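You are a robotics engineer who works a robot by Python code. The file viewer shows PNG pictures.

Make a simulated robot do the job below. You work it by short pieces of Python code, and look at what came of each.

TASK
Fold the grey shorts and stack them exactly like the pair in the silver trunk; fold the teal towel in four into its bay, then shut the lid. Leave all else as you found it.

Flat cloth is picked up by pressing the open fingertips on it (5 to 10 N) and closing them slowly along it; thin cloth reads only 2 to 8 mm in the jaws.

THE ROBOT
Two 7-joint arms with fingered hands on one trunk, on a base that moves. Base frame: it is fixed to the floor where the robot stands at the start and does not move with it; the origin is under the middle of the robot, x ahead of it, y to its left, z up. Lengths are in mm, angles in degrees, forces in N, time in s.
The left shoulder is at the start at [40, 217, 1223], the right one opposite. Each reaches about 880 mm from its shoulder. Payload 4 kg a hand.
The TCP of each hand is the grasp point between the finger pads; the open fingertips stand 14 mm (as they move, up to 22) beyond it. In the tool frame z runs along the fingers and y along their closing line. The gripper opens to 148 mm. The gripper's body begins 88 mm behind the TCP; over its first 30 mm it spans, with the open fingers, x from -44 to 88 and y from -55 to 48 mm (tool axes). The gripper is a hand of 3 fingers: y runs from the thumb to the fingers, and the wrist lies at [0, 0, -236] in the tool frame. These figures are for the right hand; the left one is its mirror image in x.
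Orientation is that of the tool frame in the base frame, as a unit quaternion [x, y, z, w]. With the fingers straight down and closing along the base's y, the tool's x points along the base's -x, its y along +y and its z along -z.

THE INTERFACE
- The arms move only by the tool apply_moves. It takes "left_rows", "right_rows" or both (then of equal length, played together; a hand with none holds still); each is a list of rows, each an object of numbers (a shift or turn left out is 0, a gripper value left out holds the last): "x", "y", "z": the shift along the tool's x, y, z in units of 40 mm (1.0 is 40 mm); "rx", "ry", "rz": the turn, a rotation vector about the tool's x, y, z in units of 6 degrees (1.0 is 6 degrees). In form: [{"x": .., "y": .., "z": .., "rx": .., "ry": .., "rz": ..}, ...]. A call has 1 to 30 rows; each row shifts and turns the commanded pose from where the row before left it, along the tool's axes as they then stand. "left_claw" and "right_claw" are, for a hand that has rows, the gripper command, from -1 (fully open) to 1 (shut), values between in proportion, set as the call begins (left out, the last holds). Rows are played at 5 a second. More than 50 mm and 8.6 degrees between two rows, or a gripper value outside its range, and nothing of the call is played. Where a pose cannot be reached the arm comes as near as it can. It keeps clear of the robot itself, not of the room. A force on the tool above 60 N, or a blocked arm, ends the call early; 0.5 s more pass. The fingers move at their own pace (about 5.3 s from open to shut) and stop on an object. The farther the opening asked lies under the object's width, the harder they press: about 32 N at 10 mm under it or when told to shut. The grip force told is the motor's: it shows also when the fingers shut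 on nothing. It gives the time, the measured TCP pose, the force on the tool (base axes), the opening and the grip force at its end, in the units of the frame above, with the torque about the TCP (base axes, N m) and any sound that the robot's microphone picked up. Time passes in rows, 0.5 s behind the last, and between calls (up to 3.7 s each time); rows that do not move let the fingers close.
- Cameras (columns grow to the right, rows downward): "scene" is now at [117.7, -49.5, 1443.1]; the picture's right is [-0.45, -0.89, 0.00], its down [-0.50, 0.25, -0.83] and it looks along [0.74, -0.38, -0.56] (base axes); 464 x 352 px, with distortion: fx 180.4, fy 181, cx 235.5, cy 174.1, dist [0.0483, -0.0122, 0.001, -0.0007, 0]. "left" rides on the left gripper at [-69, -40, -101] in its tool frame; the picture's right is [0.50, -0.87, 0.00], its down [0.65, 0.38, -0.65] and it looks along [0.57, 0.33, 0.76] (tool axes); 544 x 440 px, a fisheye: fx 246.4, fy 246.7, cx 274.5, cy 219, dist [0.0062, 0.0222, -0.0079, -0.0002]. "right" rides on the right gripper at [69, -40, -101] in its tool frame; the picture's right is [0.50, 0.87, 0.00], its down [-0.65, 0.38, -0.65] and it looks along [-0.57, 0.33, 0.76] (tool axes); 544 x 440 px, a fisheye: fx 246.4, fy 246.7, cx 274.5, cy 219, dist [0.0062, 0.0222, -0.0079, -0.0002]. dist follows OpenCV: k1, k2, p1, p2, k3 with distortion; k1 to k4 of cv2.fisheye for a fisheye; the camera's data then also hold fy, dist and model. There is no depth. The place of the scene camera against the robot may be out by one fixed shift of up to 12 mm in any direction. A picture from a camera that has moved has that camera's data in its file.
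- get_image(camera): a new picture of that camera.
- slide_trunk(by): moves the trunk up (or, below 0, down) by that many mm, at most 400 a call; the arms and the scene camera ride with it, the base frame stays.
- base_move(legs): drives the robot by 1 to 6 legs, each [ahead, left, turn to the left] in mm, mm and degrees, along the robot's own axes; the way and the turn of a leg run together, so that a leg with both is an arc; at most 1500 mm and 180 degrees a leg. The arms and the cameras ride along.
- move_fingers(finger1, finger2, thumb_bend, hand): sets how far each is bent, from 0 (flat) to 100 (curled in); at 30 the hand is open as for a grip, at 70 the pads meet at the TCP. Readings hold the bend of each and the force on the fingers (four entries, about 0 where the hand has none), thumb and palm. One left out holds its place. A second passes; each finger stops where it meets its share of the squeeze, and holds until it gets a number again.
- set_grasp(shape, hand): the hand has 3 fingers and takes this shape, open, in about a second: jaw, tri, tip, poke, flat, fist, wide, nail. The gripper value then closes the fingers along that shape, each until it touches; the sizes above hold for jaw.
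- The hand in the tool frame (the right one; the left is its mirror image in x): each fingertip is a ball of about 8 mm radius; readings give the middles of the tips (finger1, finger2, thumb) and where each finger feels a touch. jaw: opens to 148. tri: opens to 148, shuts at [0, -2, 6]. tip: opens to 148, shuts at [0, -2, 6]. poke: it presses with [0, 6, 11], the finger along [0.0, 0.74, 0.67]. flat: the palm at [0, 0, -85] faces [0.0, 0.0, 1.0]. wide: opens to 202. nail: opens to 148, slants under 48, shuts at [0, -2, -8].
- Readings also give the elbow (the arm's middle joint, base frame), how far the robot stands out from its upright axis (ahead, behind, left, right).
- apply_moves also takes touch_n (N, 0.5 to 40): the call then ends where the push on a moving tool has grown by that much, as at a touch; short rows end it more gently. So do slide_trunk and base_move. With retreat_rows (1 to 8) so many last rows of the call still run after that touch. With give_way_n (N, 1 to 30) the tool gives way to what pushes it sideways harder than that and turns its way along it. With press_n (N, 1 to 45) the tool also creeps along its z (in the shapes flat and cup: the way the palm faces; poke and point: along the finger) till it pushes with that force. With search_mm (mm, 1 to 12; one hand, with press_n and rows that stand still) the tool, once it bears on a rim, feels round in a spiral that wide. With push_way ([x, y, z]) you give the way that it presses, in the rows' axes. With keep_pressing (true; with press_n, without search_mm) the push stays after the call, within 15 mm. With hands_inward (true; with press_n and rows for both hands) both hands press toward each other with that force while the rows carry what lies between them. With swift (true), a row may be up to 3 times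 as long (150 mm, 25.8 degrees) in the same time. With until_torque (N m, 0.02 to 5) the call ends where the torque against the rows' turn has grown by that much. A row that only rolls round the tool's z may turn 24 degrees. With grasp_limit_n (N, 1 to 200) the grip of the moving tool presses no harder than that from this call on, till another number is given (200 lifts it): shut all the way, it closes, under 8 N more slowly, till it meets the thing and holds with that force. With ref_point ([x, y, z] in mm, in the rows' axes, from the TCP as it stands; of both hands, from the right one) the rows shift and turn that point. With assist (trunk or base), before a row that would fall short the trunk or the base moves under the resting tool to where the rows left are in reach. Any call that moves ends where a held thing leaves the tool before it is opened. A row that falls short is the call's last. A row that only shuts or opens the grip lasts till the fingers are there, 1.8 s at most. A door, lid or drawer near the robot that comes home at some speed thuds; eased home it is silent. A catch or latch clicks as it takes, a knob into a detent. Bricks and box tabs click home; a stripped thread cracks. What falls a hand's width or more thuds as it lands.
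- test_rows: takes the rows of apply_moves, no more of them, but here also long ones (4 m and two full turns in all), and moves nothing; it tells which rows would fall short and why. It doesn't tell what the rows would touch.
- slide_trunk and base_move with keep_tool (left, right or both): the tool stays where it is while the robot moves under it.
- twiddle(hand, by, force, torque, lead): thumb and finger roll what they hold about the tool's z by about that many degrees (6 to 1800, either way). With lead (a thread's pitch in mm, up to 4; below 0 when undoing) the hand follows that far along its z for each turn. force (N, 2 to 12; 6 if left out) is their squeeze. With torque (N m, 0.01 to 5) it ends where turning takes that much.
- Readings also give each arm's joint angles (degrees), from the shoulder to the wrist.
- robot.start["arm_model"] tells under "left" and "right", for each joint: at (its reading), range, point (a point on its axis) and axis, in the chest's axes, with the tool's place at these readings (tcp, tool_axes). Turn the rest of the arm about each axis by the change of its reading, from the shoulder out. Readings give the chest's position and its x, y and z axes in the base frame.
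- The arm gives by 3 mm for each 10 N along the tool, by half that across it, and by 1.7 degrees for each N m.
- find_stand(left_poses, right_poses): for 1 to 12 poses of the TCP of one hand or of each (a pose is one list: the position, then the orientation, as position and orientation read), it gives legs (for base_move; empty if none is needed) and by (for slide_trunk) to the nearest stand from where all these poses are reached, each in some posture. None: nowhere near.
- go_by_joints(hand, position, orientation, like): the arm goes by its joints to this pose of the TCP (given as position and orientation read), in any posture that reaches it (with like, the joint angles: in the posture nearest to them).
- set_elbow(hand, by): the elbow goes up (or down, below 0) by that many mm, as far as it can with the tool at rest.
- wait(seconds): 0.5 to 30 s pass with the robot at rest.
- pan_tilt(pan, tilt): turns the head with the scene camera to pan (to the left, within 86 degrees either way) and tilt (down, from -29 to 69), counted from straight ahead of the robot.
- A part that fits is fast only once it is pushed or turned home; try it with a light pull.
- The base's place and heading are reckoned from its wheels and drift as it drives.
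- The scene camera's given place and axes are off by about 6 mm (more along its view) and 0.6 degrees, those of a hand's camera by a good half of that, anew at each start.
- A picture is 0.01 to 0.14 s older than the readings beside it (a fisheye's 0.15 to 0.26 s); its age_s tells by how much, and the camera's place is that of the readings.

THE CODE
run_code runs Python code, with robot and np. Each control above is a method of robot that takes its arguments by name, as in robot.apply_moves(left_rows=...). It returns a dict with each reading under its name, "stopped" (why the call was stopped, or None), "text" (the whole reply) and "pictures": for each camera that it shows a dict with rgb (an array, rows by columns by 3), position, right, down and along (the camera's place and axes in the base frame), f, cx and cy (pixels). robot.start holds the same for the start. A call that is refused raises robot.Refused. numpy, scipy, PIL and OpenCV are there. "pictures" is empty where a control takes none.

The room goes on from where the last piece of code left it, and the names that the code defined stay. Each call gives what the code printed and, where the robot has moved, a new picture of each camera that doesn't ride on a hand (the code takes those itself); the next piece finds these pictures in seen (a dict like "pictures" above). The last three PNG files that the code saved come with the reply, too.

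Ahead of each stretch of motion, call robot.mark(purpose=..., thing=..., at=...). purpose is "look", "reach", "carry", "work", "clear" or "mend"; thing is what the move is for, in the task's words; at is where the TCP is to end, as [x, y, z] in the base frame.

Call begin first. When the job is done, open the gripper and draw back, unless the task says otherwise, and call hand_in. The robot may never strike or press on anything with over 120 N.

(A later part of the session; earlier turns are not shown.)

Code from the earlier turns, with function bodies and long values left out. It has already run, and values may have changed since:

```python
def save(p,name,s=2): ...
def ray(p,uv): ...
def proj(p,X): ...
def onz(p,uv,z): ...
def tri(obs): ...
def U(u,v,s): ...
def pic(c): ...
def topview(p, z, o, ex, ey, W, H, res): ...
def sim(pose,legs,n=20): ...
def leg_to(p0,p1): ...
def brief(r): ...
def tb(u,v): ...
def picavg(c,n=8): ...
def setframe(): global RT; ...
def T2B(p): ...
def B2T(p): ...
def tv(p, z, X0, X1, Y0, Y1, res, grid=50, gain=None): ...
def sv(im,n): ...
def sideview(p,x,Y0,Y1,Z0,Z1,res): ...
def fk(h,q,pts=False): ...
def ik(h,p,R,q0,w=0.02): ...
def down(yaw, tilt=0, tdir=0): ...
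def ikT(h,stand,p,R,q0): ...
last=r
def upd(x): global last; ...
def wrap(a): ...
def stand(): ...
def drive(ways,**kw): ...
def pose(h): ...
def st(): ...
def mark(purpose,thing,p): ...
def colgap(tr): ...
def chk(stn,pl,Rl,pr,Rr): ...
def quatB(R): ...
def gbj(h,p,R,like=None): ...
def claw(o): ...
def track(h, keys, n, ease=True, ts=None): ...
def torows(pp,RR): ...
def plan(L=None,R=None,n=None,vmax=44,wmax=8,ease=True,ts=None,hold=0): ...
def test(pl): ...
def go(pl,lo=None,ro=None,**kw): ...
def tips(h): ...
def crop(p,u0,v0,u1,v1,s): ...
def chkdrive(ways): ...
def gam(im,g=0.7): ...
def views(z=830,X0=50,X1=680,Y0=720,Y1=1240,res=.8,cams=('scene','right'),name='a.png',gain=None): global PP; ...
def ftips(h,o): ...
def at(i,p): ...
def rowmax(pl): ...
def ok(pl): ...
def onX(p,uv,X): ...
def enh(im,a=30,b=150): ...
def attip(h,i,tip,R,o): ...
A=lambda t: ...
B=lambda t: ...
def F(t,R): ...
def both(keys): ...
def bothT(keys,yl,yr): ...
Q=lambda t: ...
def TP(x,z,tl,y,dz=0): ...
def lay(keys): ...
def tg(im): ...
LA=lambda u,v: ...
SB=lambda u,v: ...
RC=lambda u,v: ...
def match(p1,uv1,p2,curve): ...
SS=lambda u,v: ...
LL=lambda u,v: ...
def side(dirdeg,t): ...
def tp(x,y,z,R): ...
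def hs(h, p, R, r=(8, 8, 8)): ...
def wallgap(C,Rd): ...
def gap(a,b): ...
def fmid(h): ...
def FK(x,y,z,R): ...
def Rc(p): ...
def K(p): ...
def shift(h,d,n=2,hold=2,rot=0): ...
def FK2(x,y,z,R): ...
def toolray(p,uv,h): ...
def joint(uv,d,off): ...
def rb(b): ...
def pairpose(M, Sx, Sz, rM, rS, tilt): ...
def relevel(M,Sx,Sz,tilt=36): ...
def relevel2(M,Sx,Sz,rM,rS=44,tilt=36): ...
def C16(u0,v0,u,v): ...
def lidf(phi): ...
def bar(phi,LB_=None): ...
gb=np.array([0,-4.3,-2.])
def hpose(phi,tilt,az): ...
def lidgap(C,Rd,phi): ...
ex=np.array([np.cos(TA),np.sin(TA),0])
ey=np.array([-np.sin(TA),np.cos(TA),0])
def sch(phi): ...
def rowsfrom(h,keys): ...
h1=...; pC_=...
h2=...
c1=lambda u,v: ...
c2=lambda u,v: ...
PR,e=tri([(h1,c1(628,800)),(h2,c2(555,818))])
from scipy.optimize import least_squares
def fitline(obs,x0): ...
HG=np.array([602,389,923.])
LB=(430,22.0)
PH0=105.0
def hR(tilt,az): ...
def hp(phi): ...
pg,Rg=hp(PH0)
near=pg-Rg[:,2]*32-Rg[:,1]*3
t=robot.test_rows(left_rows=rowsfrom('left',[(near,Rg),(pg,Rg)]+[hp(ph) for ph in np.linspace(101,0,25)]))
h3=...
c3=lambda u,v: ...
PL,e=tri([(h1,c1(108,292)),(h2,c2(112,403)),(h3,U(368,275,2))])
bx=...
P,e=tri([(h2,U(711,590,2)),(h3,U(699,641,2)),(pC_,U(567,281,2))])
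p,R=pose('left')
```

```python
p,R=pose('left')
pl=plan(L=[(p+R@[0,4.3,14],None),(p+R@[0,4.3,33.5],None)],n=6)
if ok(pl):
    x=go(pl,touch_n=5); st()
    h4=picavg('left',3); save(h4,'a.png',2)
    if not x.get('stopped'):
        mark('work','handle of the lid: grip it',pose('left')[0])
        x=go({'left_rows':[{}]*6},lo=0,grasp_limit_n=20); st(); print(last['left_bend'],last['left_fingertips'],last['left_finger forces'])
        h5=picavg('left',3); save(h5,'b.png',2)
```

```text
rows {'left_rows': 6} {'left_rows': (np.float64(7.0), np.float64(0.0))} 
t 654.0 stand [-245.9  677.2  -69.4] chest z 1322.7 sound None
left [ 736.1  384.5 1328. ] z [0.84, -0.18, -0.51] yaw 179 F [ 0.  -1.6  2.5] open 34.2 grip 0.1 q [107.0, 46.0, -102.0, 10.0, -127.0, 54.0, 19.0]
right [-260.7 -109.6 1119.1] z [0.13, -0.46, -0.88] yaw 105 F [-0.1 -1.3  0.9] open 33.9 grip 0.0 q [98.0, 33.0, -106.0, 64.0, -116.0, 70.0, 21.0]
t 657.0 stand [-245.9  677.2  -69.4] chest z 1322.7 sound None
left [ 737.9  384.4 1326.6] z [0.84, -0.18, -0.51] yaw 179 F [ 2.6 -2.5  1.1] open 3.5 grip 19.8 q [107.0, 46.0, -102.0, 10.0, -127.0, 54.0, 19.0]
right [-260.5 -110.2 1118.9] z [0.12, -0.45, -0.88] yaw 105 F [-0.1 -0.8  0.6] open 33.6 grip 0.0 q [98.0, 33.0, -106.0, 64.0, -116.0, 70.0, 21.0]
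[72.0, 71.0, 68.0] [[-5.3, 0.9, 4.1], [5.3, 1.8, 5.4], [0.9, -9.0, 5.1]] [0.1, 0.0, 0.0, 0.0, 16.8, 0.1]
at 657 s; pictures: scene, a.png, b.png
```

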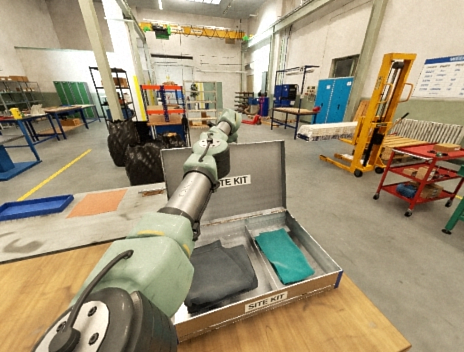

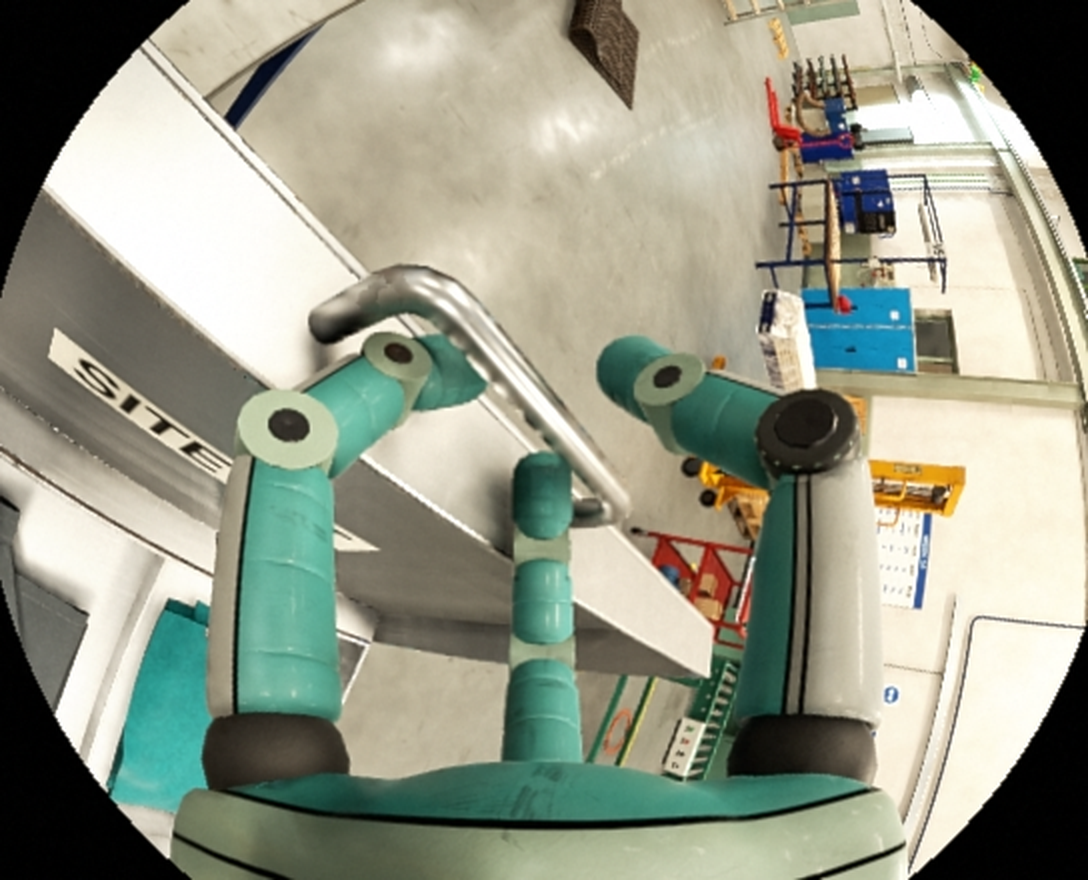

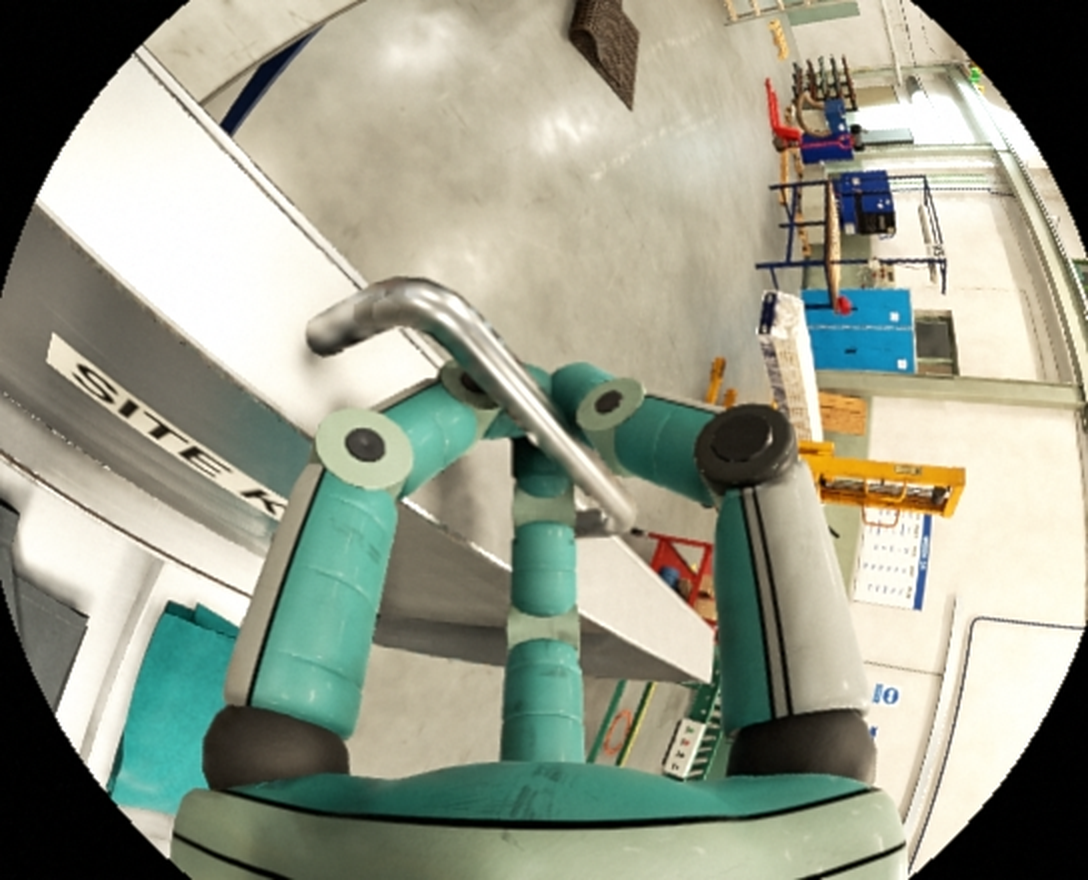

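```python
p,R=pose('left')
def barin(pic_,uvs,y=-4):
    p,R=pose('left'); c=R.T@(B2T(pic_['position'])-p); a=R.T@ey; out=[]
    for uv in uvs:
        d=R.T@(ray(pic_,U(*uv,2))@RT); n=np.cross(d,a); out.append(round(float((n@c-n[1]*y)/n[2]),1))
    return out
print(barin(h5,[(500,372),(600,490)]),barin(h5,[(500,372),(600,490)],-2),'before closing',barin(h4,[(500,352),(600,478)],-3.5))
gb=np.array([0,-3.5,-9.])
b=p+R@gb; D=b-HG; print(b, np.hypot(D@ex,D[2]), np.hypot(*LB), np.degrees(np.arctan2(D[2],-D@ex))-np.degrees(np.arctan2(LB[1],LB[0])))
t=robot.test_rows(left_rows=rowsfrom('left',[hp(ph) for ph in np.linspace(101,0,27)])); print(t['text'][:300])
```

```text
[-12.1, -14.5] [-7.8, -10.4] before closing [-5.7, -9.9]
[ 732.2  386.  1334.2] 431.3236984052155 430.5624228843014 104.63964793596926
every row is in reach
left fingertips at the last pose, as now bent (base frame): [[979.0, -543.0, 931.0], [983.0, -534.0, 931.0], [972.0, -536.0, 935.0]]
at 657 s; pictures: scene
```

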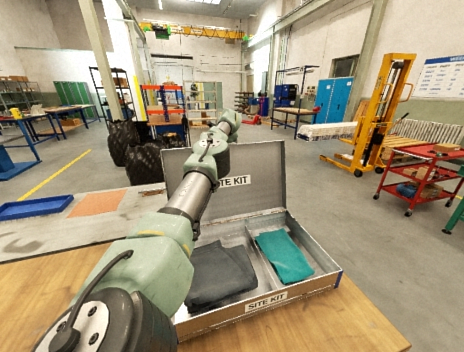

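```python
def arc(ph0,ph1,n,ease=True,hold=0):
    s=np.linspace(0,1,n+1)[1:]
    if ease: s=0.45*s+0.55*(3*s**2-2*s**3)
    return {'left_rows':rowsfrom('left',[hp(ph0+(ph1-ph0)*k) for k in s])+[{}]*hold}
def lidF(phi):
    r,n=lidf(phi); Fv=np.array(last.get('left_mean force',last['left_contact_force']))@RT; print('F',Fv.round(1),'radial',round(Fv@r,1),'tang(open+)',round(Fv@n,1),'axial',round(Fv@ey,1),last['left_bend'],last['left_finger forces'],last.get('sound'))
mark('work','lid: lower it shut by its handle',hp(0)[0])
pl=arc(104.6,76,12,hold=2)
if ok(pl):
    x=go(pl); st(); lidF(76)
    h5=picavg('left',3); save(h5,'b.png',2); save(picavg('scene',3),'a.png',2)
```

```text
rows {'left_rows': 14} {'left_rows': (np.float64(22.8), np.float64(1.0))} 
t 661.0 stand [-245.9  677.2  -69.4] chest z 1322.2 sound None
left [ 520.4  389.9 1337.5] z [0.76, -0.19, -0.62] yaw 179 F [-0.1 -0.5 -1.8] open 3.2 grip 19.9 q [138.0, 67.0, -125.0, 93.0, -155.0, 104.0, 52.0]
right [-260.7 -109.8 1119. ] z [0.13, -0.45, -0.88] yaw 105 F [ 0.  -1.3  1. ] open 33.9 grip 0.1 q [98.0, 33.0, -106.0, 64.0, -116.0, 70.0, 21.0]
F [ 0.6 -0.9 -0.9] radial -1.0 tang(open+) 0.4 axial -0.9 [71.0, 72.0, 68.0] [0.0, 0.1, 0.0, 0.0, 0.0, 0.0] None
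at 661 s; pictures: scene, b.png, a.png
```

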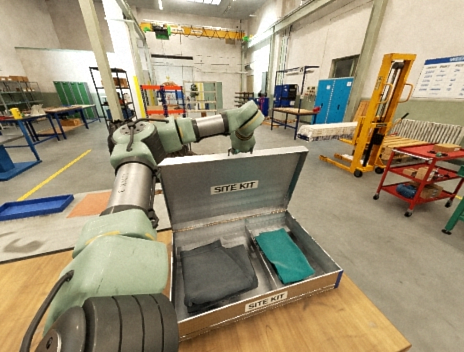

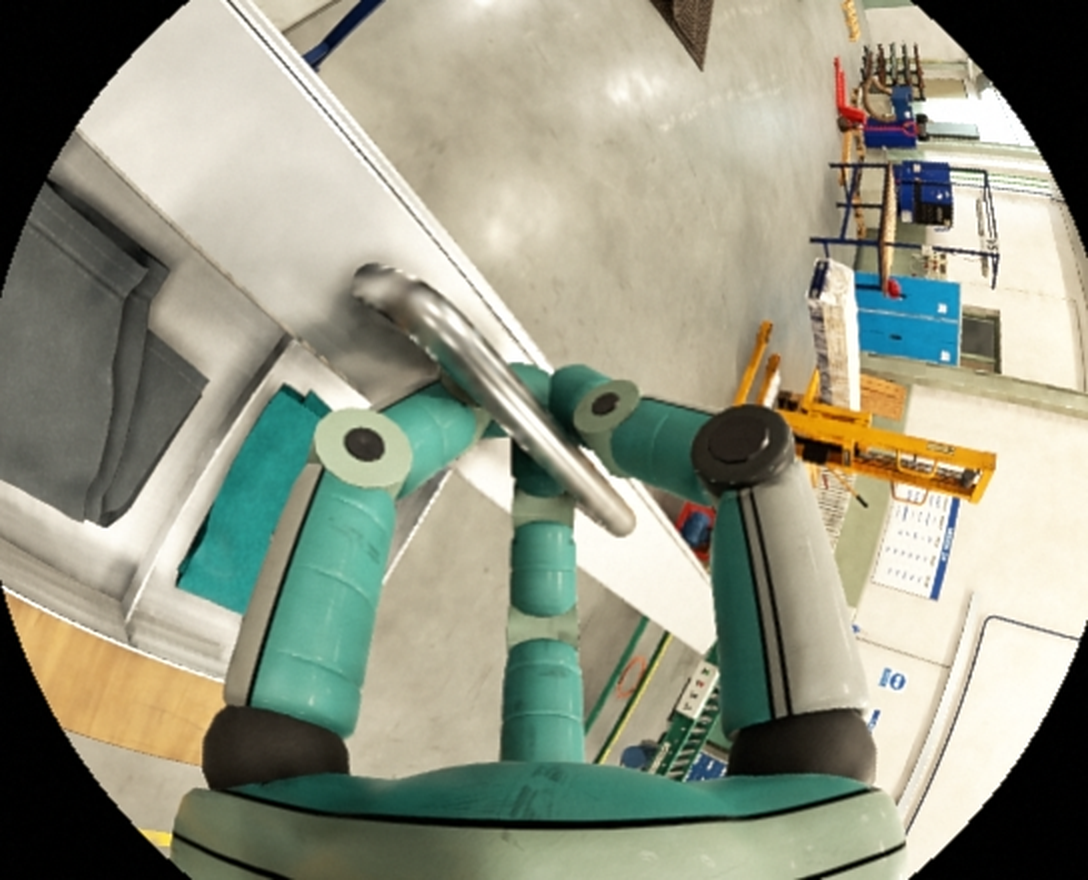

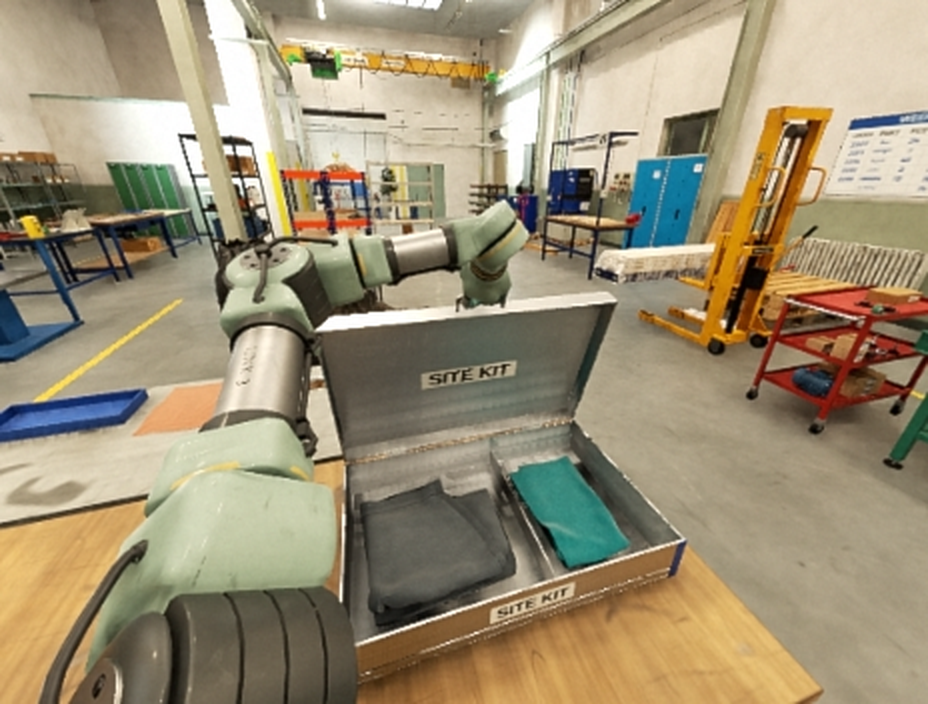

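```python
print('elbow',B2T(last['left_elbow']))
pl=arc(76,35,16,hold=2)
if ok(pl):
    x=go(pl); st(); lidF(35); print('elbow',B2T(last['left_elbow']))
    h5=picavg('left',3); save(h5,'b.png',2); save(picavg('scene',3),'a.png',2)
```

```text
elbow [ 317.2  714.2 1436. ]
rows {'left_rows': 18} {'left_rows': (np.float64(24.7), np.float64(1.5))} 
!! stopped stopped in row 12 (left hand): the held thing left the tool; the commanded pose is now the measured one None
t 664.5 stand [-245.9  677.2  -69.4] chest z 1323.6 sound None
left [ 308.   393.8 1227. ] z [0.58, -0.16, -0.8] yaw 179 F [-0.1 -0.9 -2.1] open 7.0 grip 3.1 q [130.0, 61.0, -121.0, 126.0, -149.0, 121.0, 81.0]
right [-261.3 -110.  1119.1] z [0.13, -0.46, -0.88] yaw 105 F [-0.3 -1.1  0.8] open 32.8 grip 0.2 q [98.0, 33.0, -106.0, 64.0, -116.0, 70.0, 21.0]
F [-0.1 -0.9 -2.1] radial -1.2 tang(open+) -1.7 axial -0.9 [71.0, 71.0, 67.0] [0.5, 4.1, 0.0, 0.1, 0.1, 0.0] None
elbow [ 314.3  674.2 1439. ]
at 665 s; pictures: scene, b.png, a.png
```

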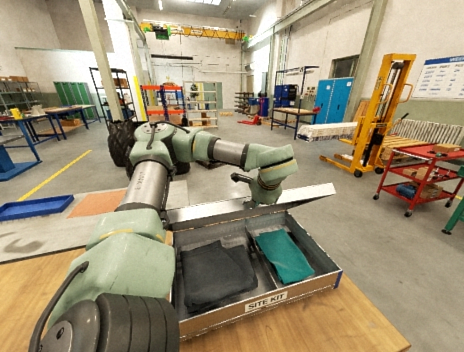

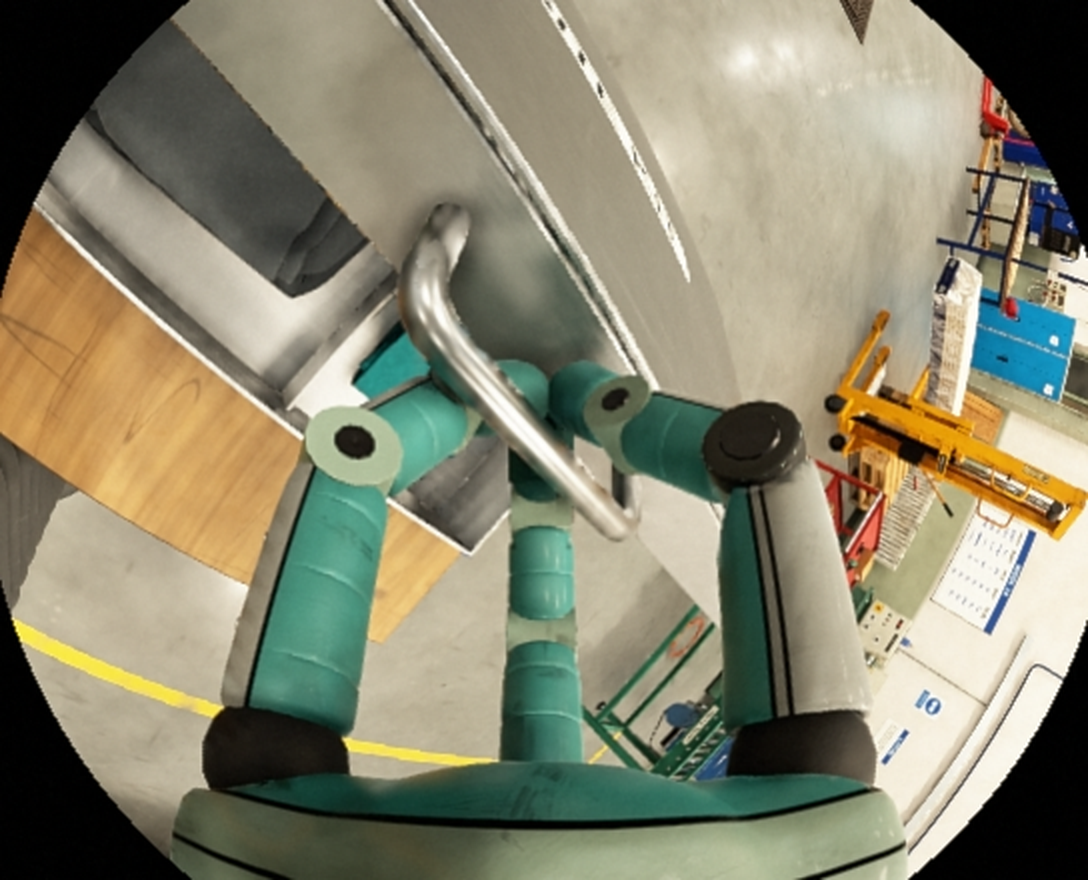

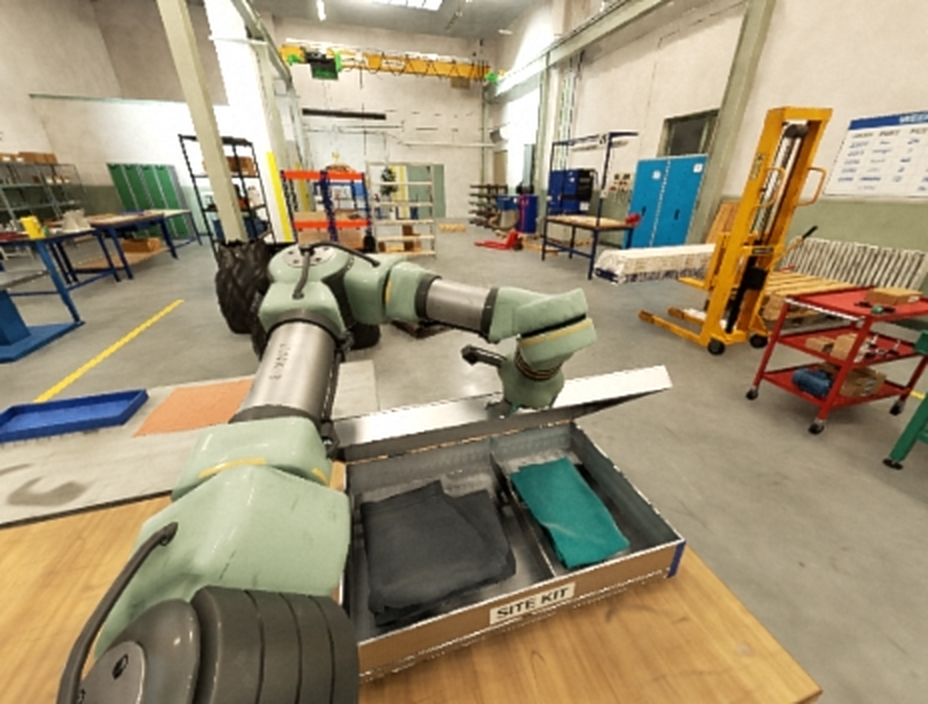

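```python
def curphi():
    p,R=pose('left'); D=p+R@gb-HG; return np.degrees(np.arctan2(D[2],-D@ex))-np.degrees(np.arctan2(LB[1],LB[0])), np.hypot(D@ex,D[2])
ph,rad=curphi(); print(ph,rad,barin(h5,[(480,380),(600,510)],-2),barin(h5,[(480,380),(600,510)],0))
pl=arc(ph,8,15,hold=2)
if ok(pl):
    x=go(pl,lo=0); st(); ph,rad=curphi(); print(ph,rad); lidF(ph)
    h5=picavg('left',3); save(h5,'b.png',2); save(picavg('scene',3),'a.png',2)
```

```text
43.65319621385046 431.2733347735386 [-18.4, -18.9] [-14.5, -15.1]
rows {'left_rows': 17} {'left_rows': (np.float64(22.8), np.float64(1.2))} 
t 668.8 stand [-245.9  677.2  -69.4] chest z 1322.3 sound None
left [180.2 396.2 994.2] z [0.46, -0.12, -0.88] yaw 179 F [-0.9 -0.2 -4. ] open 8.7 grip 12.9 q [91.0, 47.0, -119.0, 132.0, -163.0, 113.0, 121.0]
right [-261.5 -110.1 1118.8] z [0.13, -0.45, -0.88] yaw 105 F [-0.2 -1.3  0.7] open 33.1 grip 0.0 q [98.0, 33.0, -106.0, 64.0, -116.0, 70.0, 21.0]
7.8813870898515175 430.5047851842074
F [-1.1 -0.8 -4.1] radial 0.5 tang(open+) -4.2 axial -0.8 [70.0, 70.0, 67.0] [0.7, 4.0, 0.0, 0.1, 0.0, 0.1] None
at 670 s; pictures: scene, b.png, a.png
```

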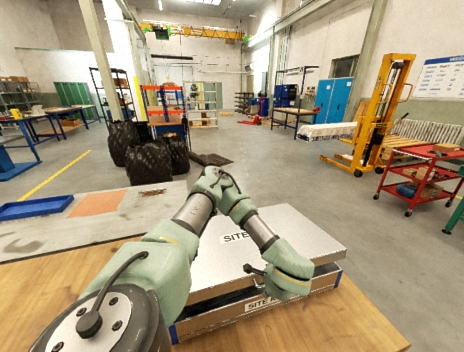

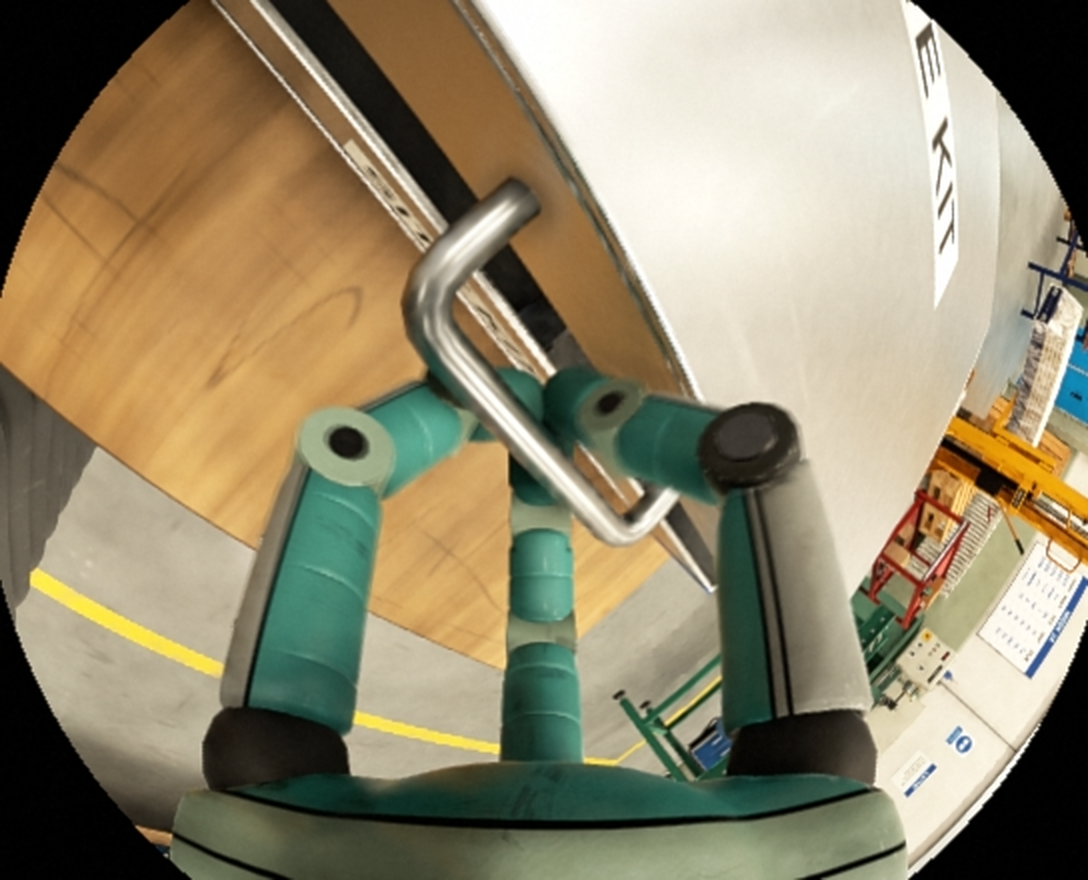

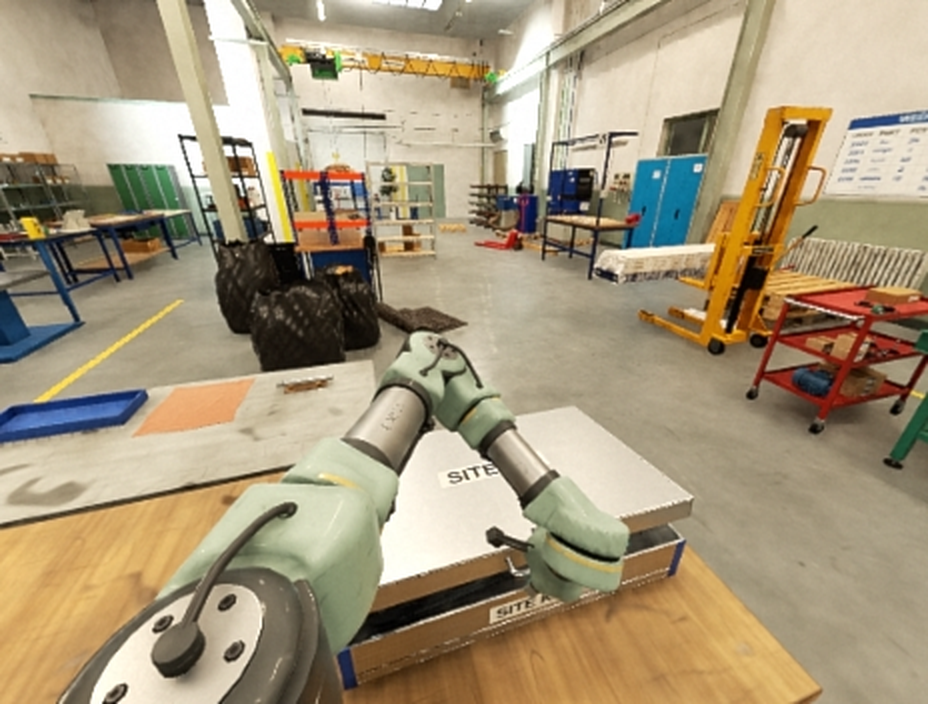

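```python
s=np.linspace(0,1,13)[1:]; s=1-(1-s)**1.7
pl={'left_rows':rowsfrom('left',[hp(ph+(-0.6-ph)*k) for k in s])+[{}]*3}
if ok(pl):
    x=go(pl); st(); ph,rad=curphi(); print(ph,rad); lidF(ph); print(x['text'][-300:])
    h5=picavg('left',3); save(h5,'b.png',2); save(picavg('scene',6),'a.png',2)
```

```text
rows {'left_rows': 15} {'left_rows': (np.float64(8.8), np.float64(0.4))} 
!! stopped stopped in row 2 (left hand): the held thing left the tool; the commanded pose is now the measured one None
t 671.3 stand [-245.9  677.2  -69.4] chest z 1322.3 sound None
left [177.5 394.9 982.9] z [0.45, -0.12, -0.88] yaw 178 F [-2.7 -1.1  0.6] open 5.2 grip 20.1 q [89.0, 46.0, -119.0, 131.0, -164.0, 112.0, 122.0]
right [-261.9 -110.4 1118.6] z [0.13, -0.45, -0.88] yaw 105 F [-0.3 -1.2  0.7] open 33.9 grip 0.0 q [98.0, 33.0, -106.0, 64.0, -116.0, 70.0, 21.0]
6.341159386437943 431.1704172374176
F [-2.7 -1.1  0.6] radial 2.7 tang(open+) 0.3 axial -1.2 [71.0, 71.0, 69.0] [0.5, 0.2, 0.0, 0.0, 0.0, 0.1] None
0.0, 540.0, 460.0]
chest position: [1313.3, -913.1, 1322.3]
chest axes: [[-0.1025, 0.9947, -0.0052], [-0.9947, -0.1025, 0.0001], [-0.0005, 0.0052, 1.0]]
head pan, tilt: [52.0, 24.9]
stops so far: 1
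stopped in row 2 (left hand): the held thing left the tool; the commanded pose is now the measured one
at 671 s; pictures: scene, b.png, a.png
```

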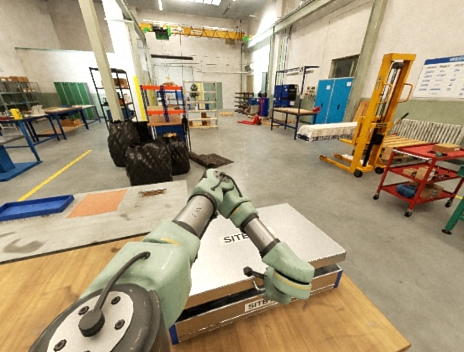

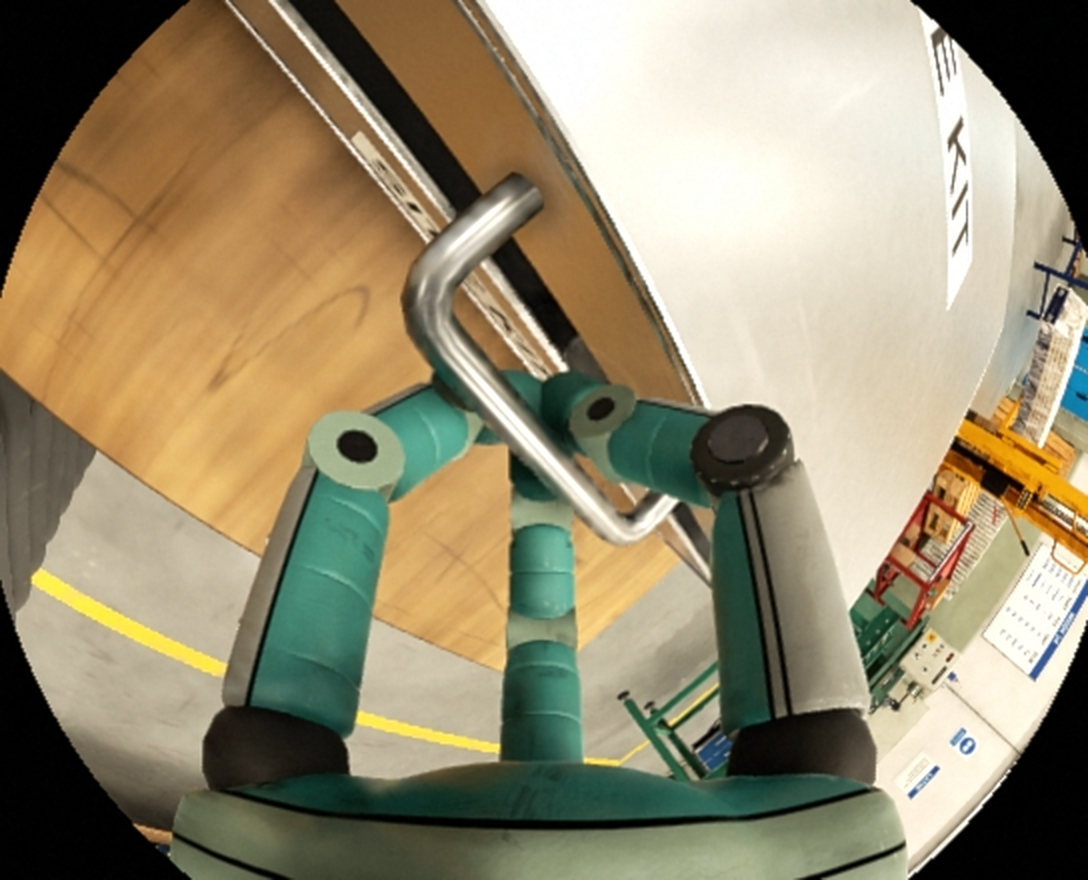

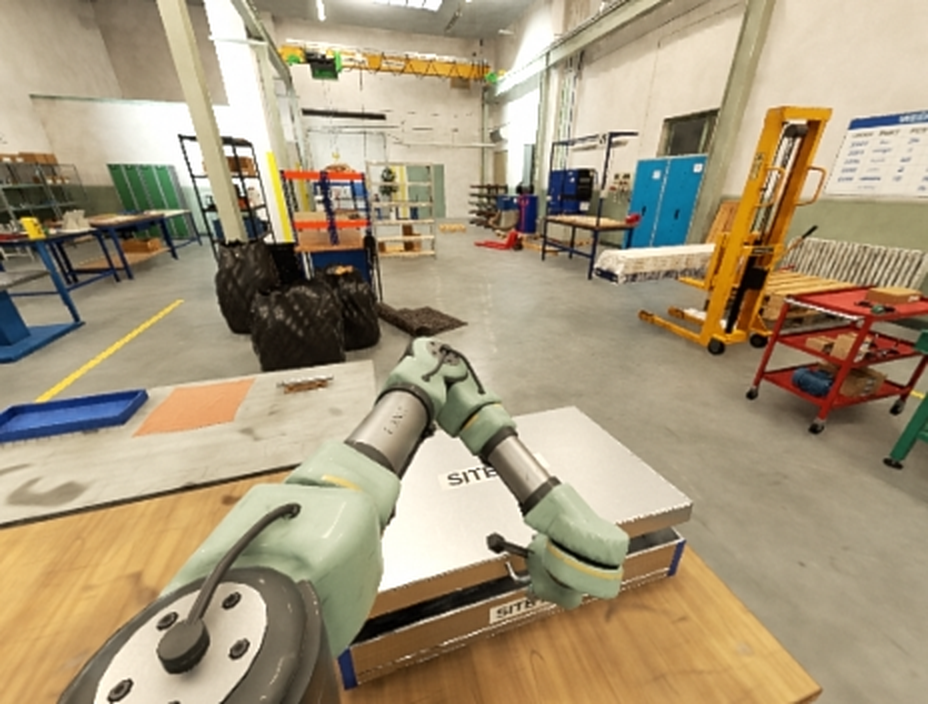

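```python
for i in range(4):
    ph,rad=curphi()
    n=max(3,int(np.ceil((ph+0.6)/0.5)))
    s=np.linspace(0,1,n+1)[1:]
    pl={'left_rows':rowsfrom('left',[hp(ph+(-0.6-ph)*k) for k in s])+[{}]*3}
    if not ok(pl): break
    x=go(pl); ph,rad=curphi(); print(ph,rad); lidF(ph)
    if not x.get('stopped') or 'left the tool' not in x['stopped'] or np.linalg.norm(x['left_contact_force'])>12: break
st(); print(x['text'][-300:])
h5=picavg('left',3); save(h5,'b.png',2); save(picavg('scene',6),'a.png',2)
```

```text
rows {'left_rows': 17} {'left_rows': (np.float64(4.3), np.float64(0.3))} 
!! stopped stopped in row 5 (left hand): the held thing left the tool; the commanded pose is now the measured one None
4.271432023132563 431.27695480181313
F [-2.9 -1.7  0.3] radial 2.8 tang(open+) 0.1 axial -1.7 [72.0, 71.0, 68.0] [0.5, 0.3, 0.0, 0.0, 0.0, 0.0] None
rows {'left_rows': 13} {'left_rows': (np.float64(3.9), np.float64(0.2))} 
!! stopped stopped in row 3 (left hand): the held thing left the tool; the commanded pose is now the measured one None
2.9593098188931934 431.4168646422504
F [-2.1 -1.8  0.5] radial 2.1 tang(open+) 0.4 axial -1.8 [72.0, 71.0, 68.0] [0.6, 0.3, 0.0, 0.0, 0.0, 0.1] None
rows {'left_rows': 11} {'left_rows': (np.float64(3.6), np.float64(0.3))} 
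!! stopped stopped in row 3 (left hand): the held thing left the tool; the commanded pose is now the measured one None
1.9110503586569871 430.89578174144833
F [-4.1 -1.6 -4.2] radial 4.0 tang(open+) -4.3 axial -1.7 [72.0, 71.0, 68.0] [1.0, 0.6, 0.1, 0.1, 0.0, 0.0] None
rows {'left_rows': 9} {'left_rows': (np.float64(3.3), np.float64(0.2))} 
-0.47361767068319116 430.81160106695785
F [-2.3 -1.5 -1.5] radial 2.3 tang(open+) -1.5 axial -1.5 [72.0, 71.0, 68.0] [0.4, 0.5, 0.0, 0.0, 0.1, 0.0] None
t 678.9 stand [-245.9  677.2  -69.4] chest z 1321.0 sound None
left [172.6 397.2 931.9] z [0.45, -0.12, -0.88] yaw 179 F [-2.  -1.9 -1.6] open 7.5 grip 15.0 q [88.0, 42.0, -128.0, 127.0, -164.0, 102.0, 132.0]
right [-261.9 -110.3 1118.5] z [0.13, -0.45, -0.88] yaw 105 F [-0.1 -1.2  0.4] open 33.6 grip 0.0 q [98.0, 33.0, -106.0, 64.0, -116.0, 70.0, 21.0]
avel left (down, up): [-492.0, 13.0]
robot x, y, heading: [1312.1, -918.1, 95.9]
stands out: [760.0, 280.0, 520.0, 460.0]
chest position: [1313.5, -913.2, 1321.0]
chest axes: [[-0.1024, 0.9947, -0.0051], [-0.9947, -0.1024, 0.0002], [-0.0003, 0.0051, 1.0]]
head pan, tilt: [52.0, 24.9]
stops so far: 1
at 684 s; pictures: scene, b.png, a.png
```

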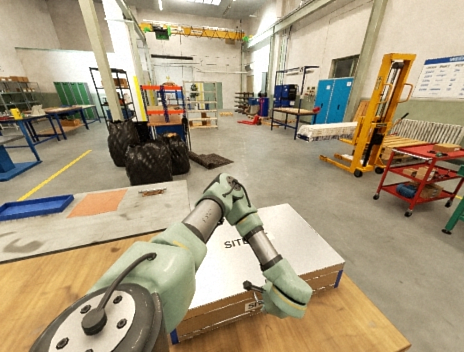

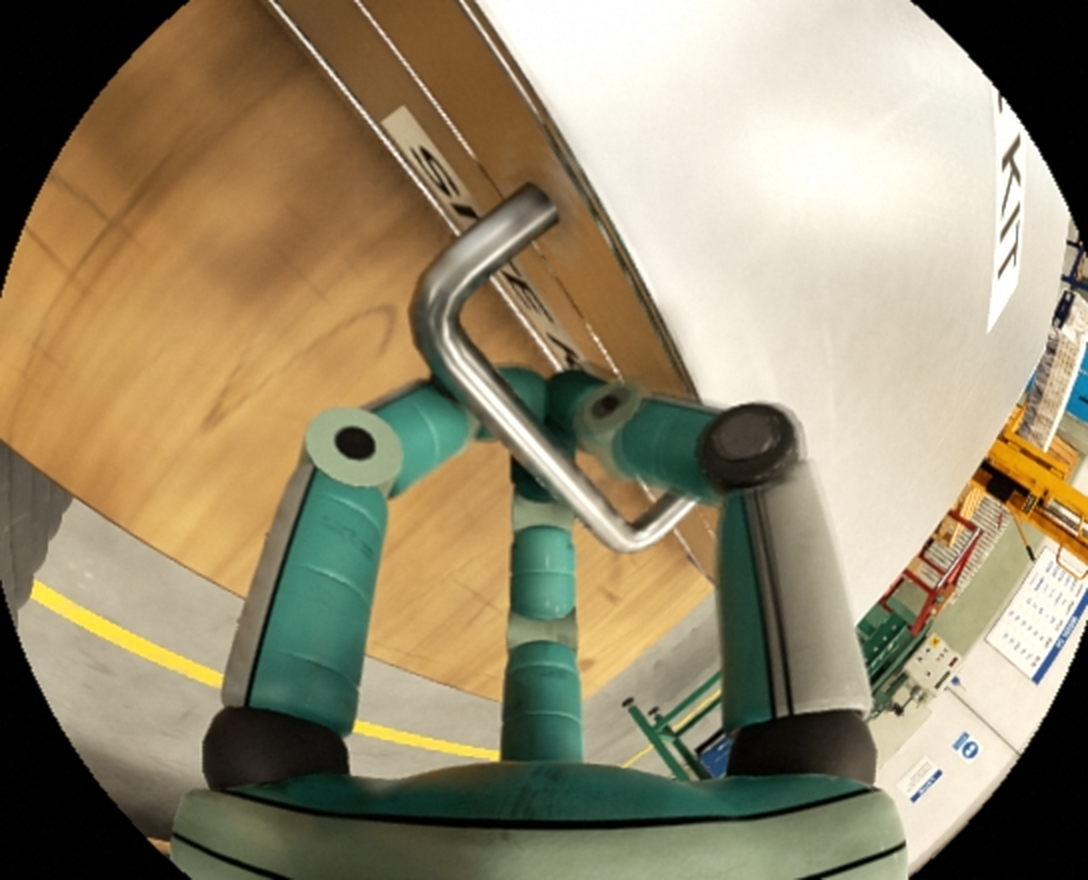

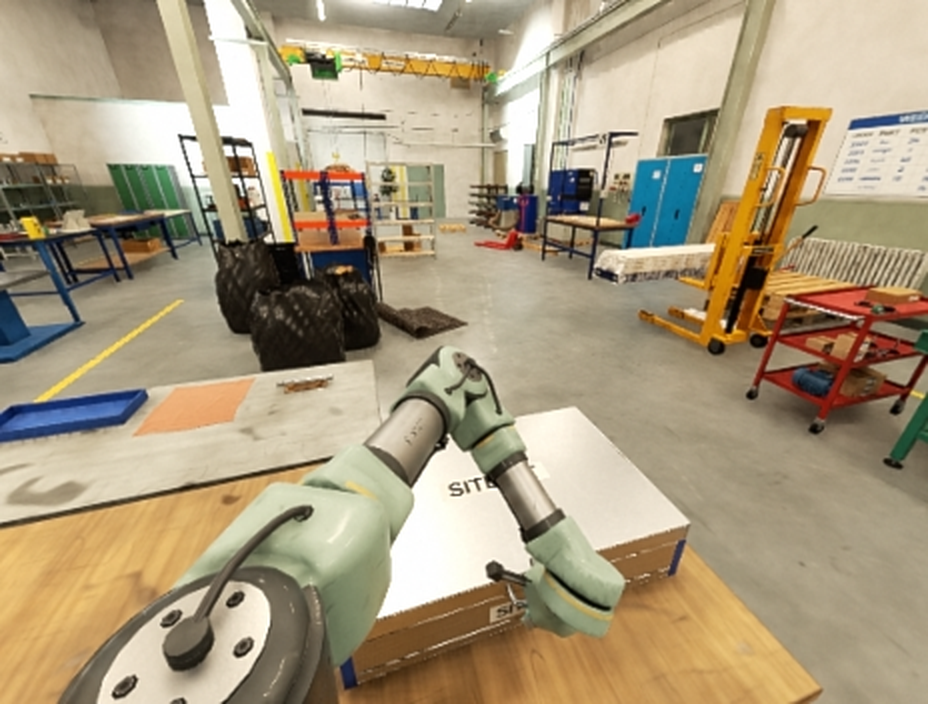

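```python
st()
print(pose('left'))
print(tips('left'))
p=picavg('scene',3); save(p,'s.png',2)
pl_=picavg('left',3); save(pl_,'l.png',2)
```

```text
t 678.9 stand [-245.9  677.2  -69.4] chest z 1321.0 sound None
left [172.6 397.2 931.9] z [0.45, -0.12, -0.88] yaw 179 F [-2.  -1.9 -1.6] open 7.5 grip 15.0 q [88.0, 42.0, -128.0, 127.0, -164.0, 102.0, 132.0]
right [-261.9 -110.3 1118.5] z [0.13, -0.45, -0.88] yaw 105 F [-0.1 -1.2  0.4] open 33.6 grip 0.0 q [98.0, 33.0, -106.0, 64.0, -116.0, 70.0, 21.0]
(array([172.6, 397.2, 931.9]), array([[-0.1, -0.9,  0.5],
       [-1. ,  0. , -0.1],
       [ 0.1, -0.5, -0.9]]))
[[173.  401.7 927.5]
 [170.9 391.9 928.3]
 [180.2 396.4 932.3]]
at 689 s; pictures: s.png, l.png
```

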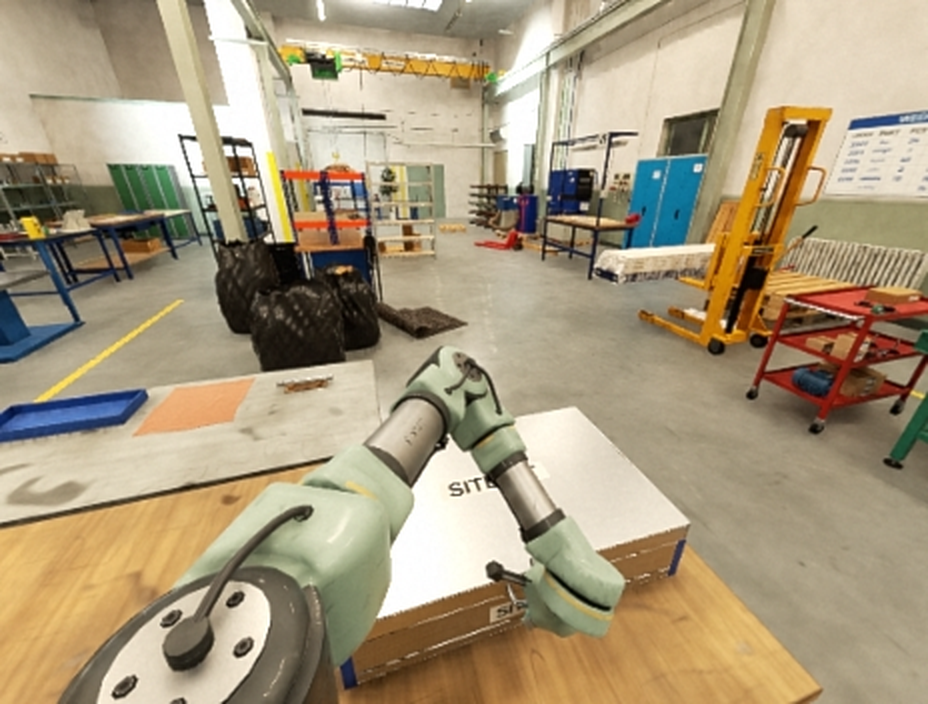

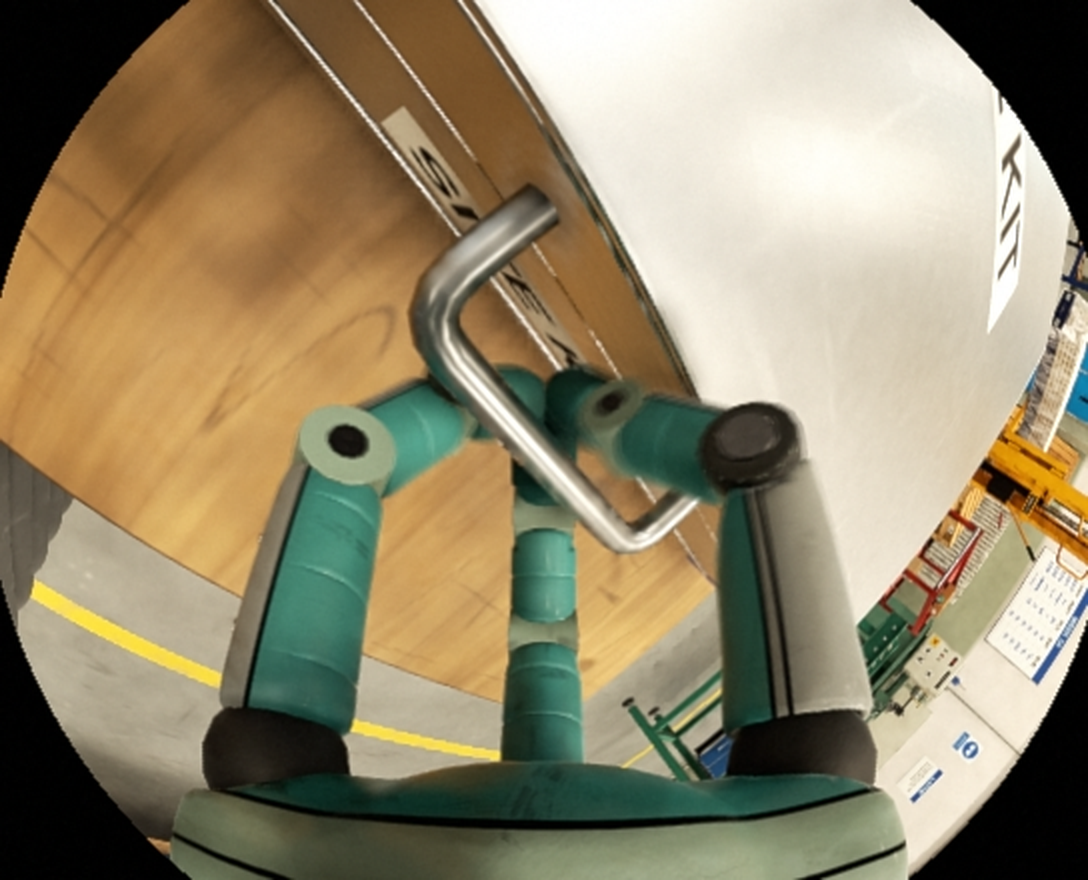

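```python
mark('clear','lid handle',(100,430,1150))
x=upd(robot.move_fingers(finger1=48,finger2=48,thumb_bend=67,hand='left'))
st(); print(tips('left')); print(x['text'])
pl_=picavg('left',3); save(pl_,'l.png',2)
```

```text
t 690.5 stand [-245.9  677.2  -69.4] chest z 1321.0 sound None
left [172.8 397.6 932.1] z [0.45, -0.12, -0.88] yaw 179 F [-2.6 -1.2  0.3] open 40.0 grip 1.5 q [88.0, 42.0, -128.0, 127.0, -164.0, 102.0, 132.0]
right [-261.8 -110.2 1118.5] z [0.13, -0.45, -0.88] yaw 105 F [-0.1 -1.1  0.7] open 33.9 grip 0.1 q [98.0, 33.0, -106.0, 64.0, -116.0, 70.0, 21.0]
[[156.5 437.8 911.7]
 [152.6 357.9 921.7]
 [184.9 396.1 933.9]]
t: 690.5
left_position: [978.0, -541.4, 932.1]
left_orientation: [0.783, 0.574, -0.099, -0.22]
left_contact_force: [2.8, 0.5, 0.3]
left_mean force: [2.17, 0.32, 0.66]
left_wrist_torque: [-0.14, 0.08, 0.09]
left_opening: 40.0
left_finger_force: 1.5
left_shape: fingers
left_bend: [48.0, 49.0, 66.0]
left_finger forces: [0.1, 0.0, 0.0, 0.1, 2.3, 0.0]
left_fingertips: [[-40.7, 24.7, 5.8], [39.9, 22.0, 4.8], [0.8, -11.6, 4.1]]
left_touch: [-, -, [-1.1, -38.8, -18.0]]
left_joint angles: [87.6, 41.7, -127.9, 126.8, -164.5, 102.4, 132.3]
left_elbow: [841.0, -640.0, 1291.0]
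right_position: [1527.3, -160.5, 1118.5]
right_orientation: [0.97, 0.005, -0.002, -0.243]
right_contact_force: [0.4, 1.0, 0.7]
right_mean force: [0.35, 0.95, 0.56]
right_wrist_torque: [-0.21, 0.04, 0.06]
right_opening: 33.9
right_finger_force: 0.1
right_shape: fingers
right_bend: [50.0, 31.0, 91.0]
right_finger forces: [0.0, 0.0, 0.0, 0.0, 0.0, 0.0]
right_fingertips: [[38.5, 22.0, 6.3], [-68.9, 39.8, 5.8], [-0.2, 20.0, -23.7]]
right_joint angles: [98.3, 32.6, -106.3, 63.6, -115.8, 70.3, 21.1]
right_elbow: [1664.0, -521.0, 1360.0]
trunk travel left (down, up): [-492.0, 13.0]
robot x, y, heading: [1312.1, -918.1, 95.9]
stands out: [760.0, 280.0, 520.0, 460.0]
chest position: [1313.4, -913.5, 1321.0]
chest axes: [[-0.1025, 0.9947, -0.0049], [-0.9947, -0.1025, 0.0002], [-0.0003, 0.0048, 1.0]]
head pan, tilt: [52.0, 24.9]
stops so far: 1
at 691 s; pictures: scene, l.png
```

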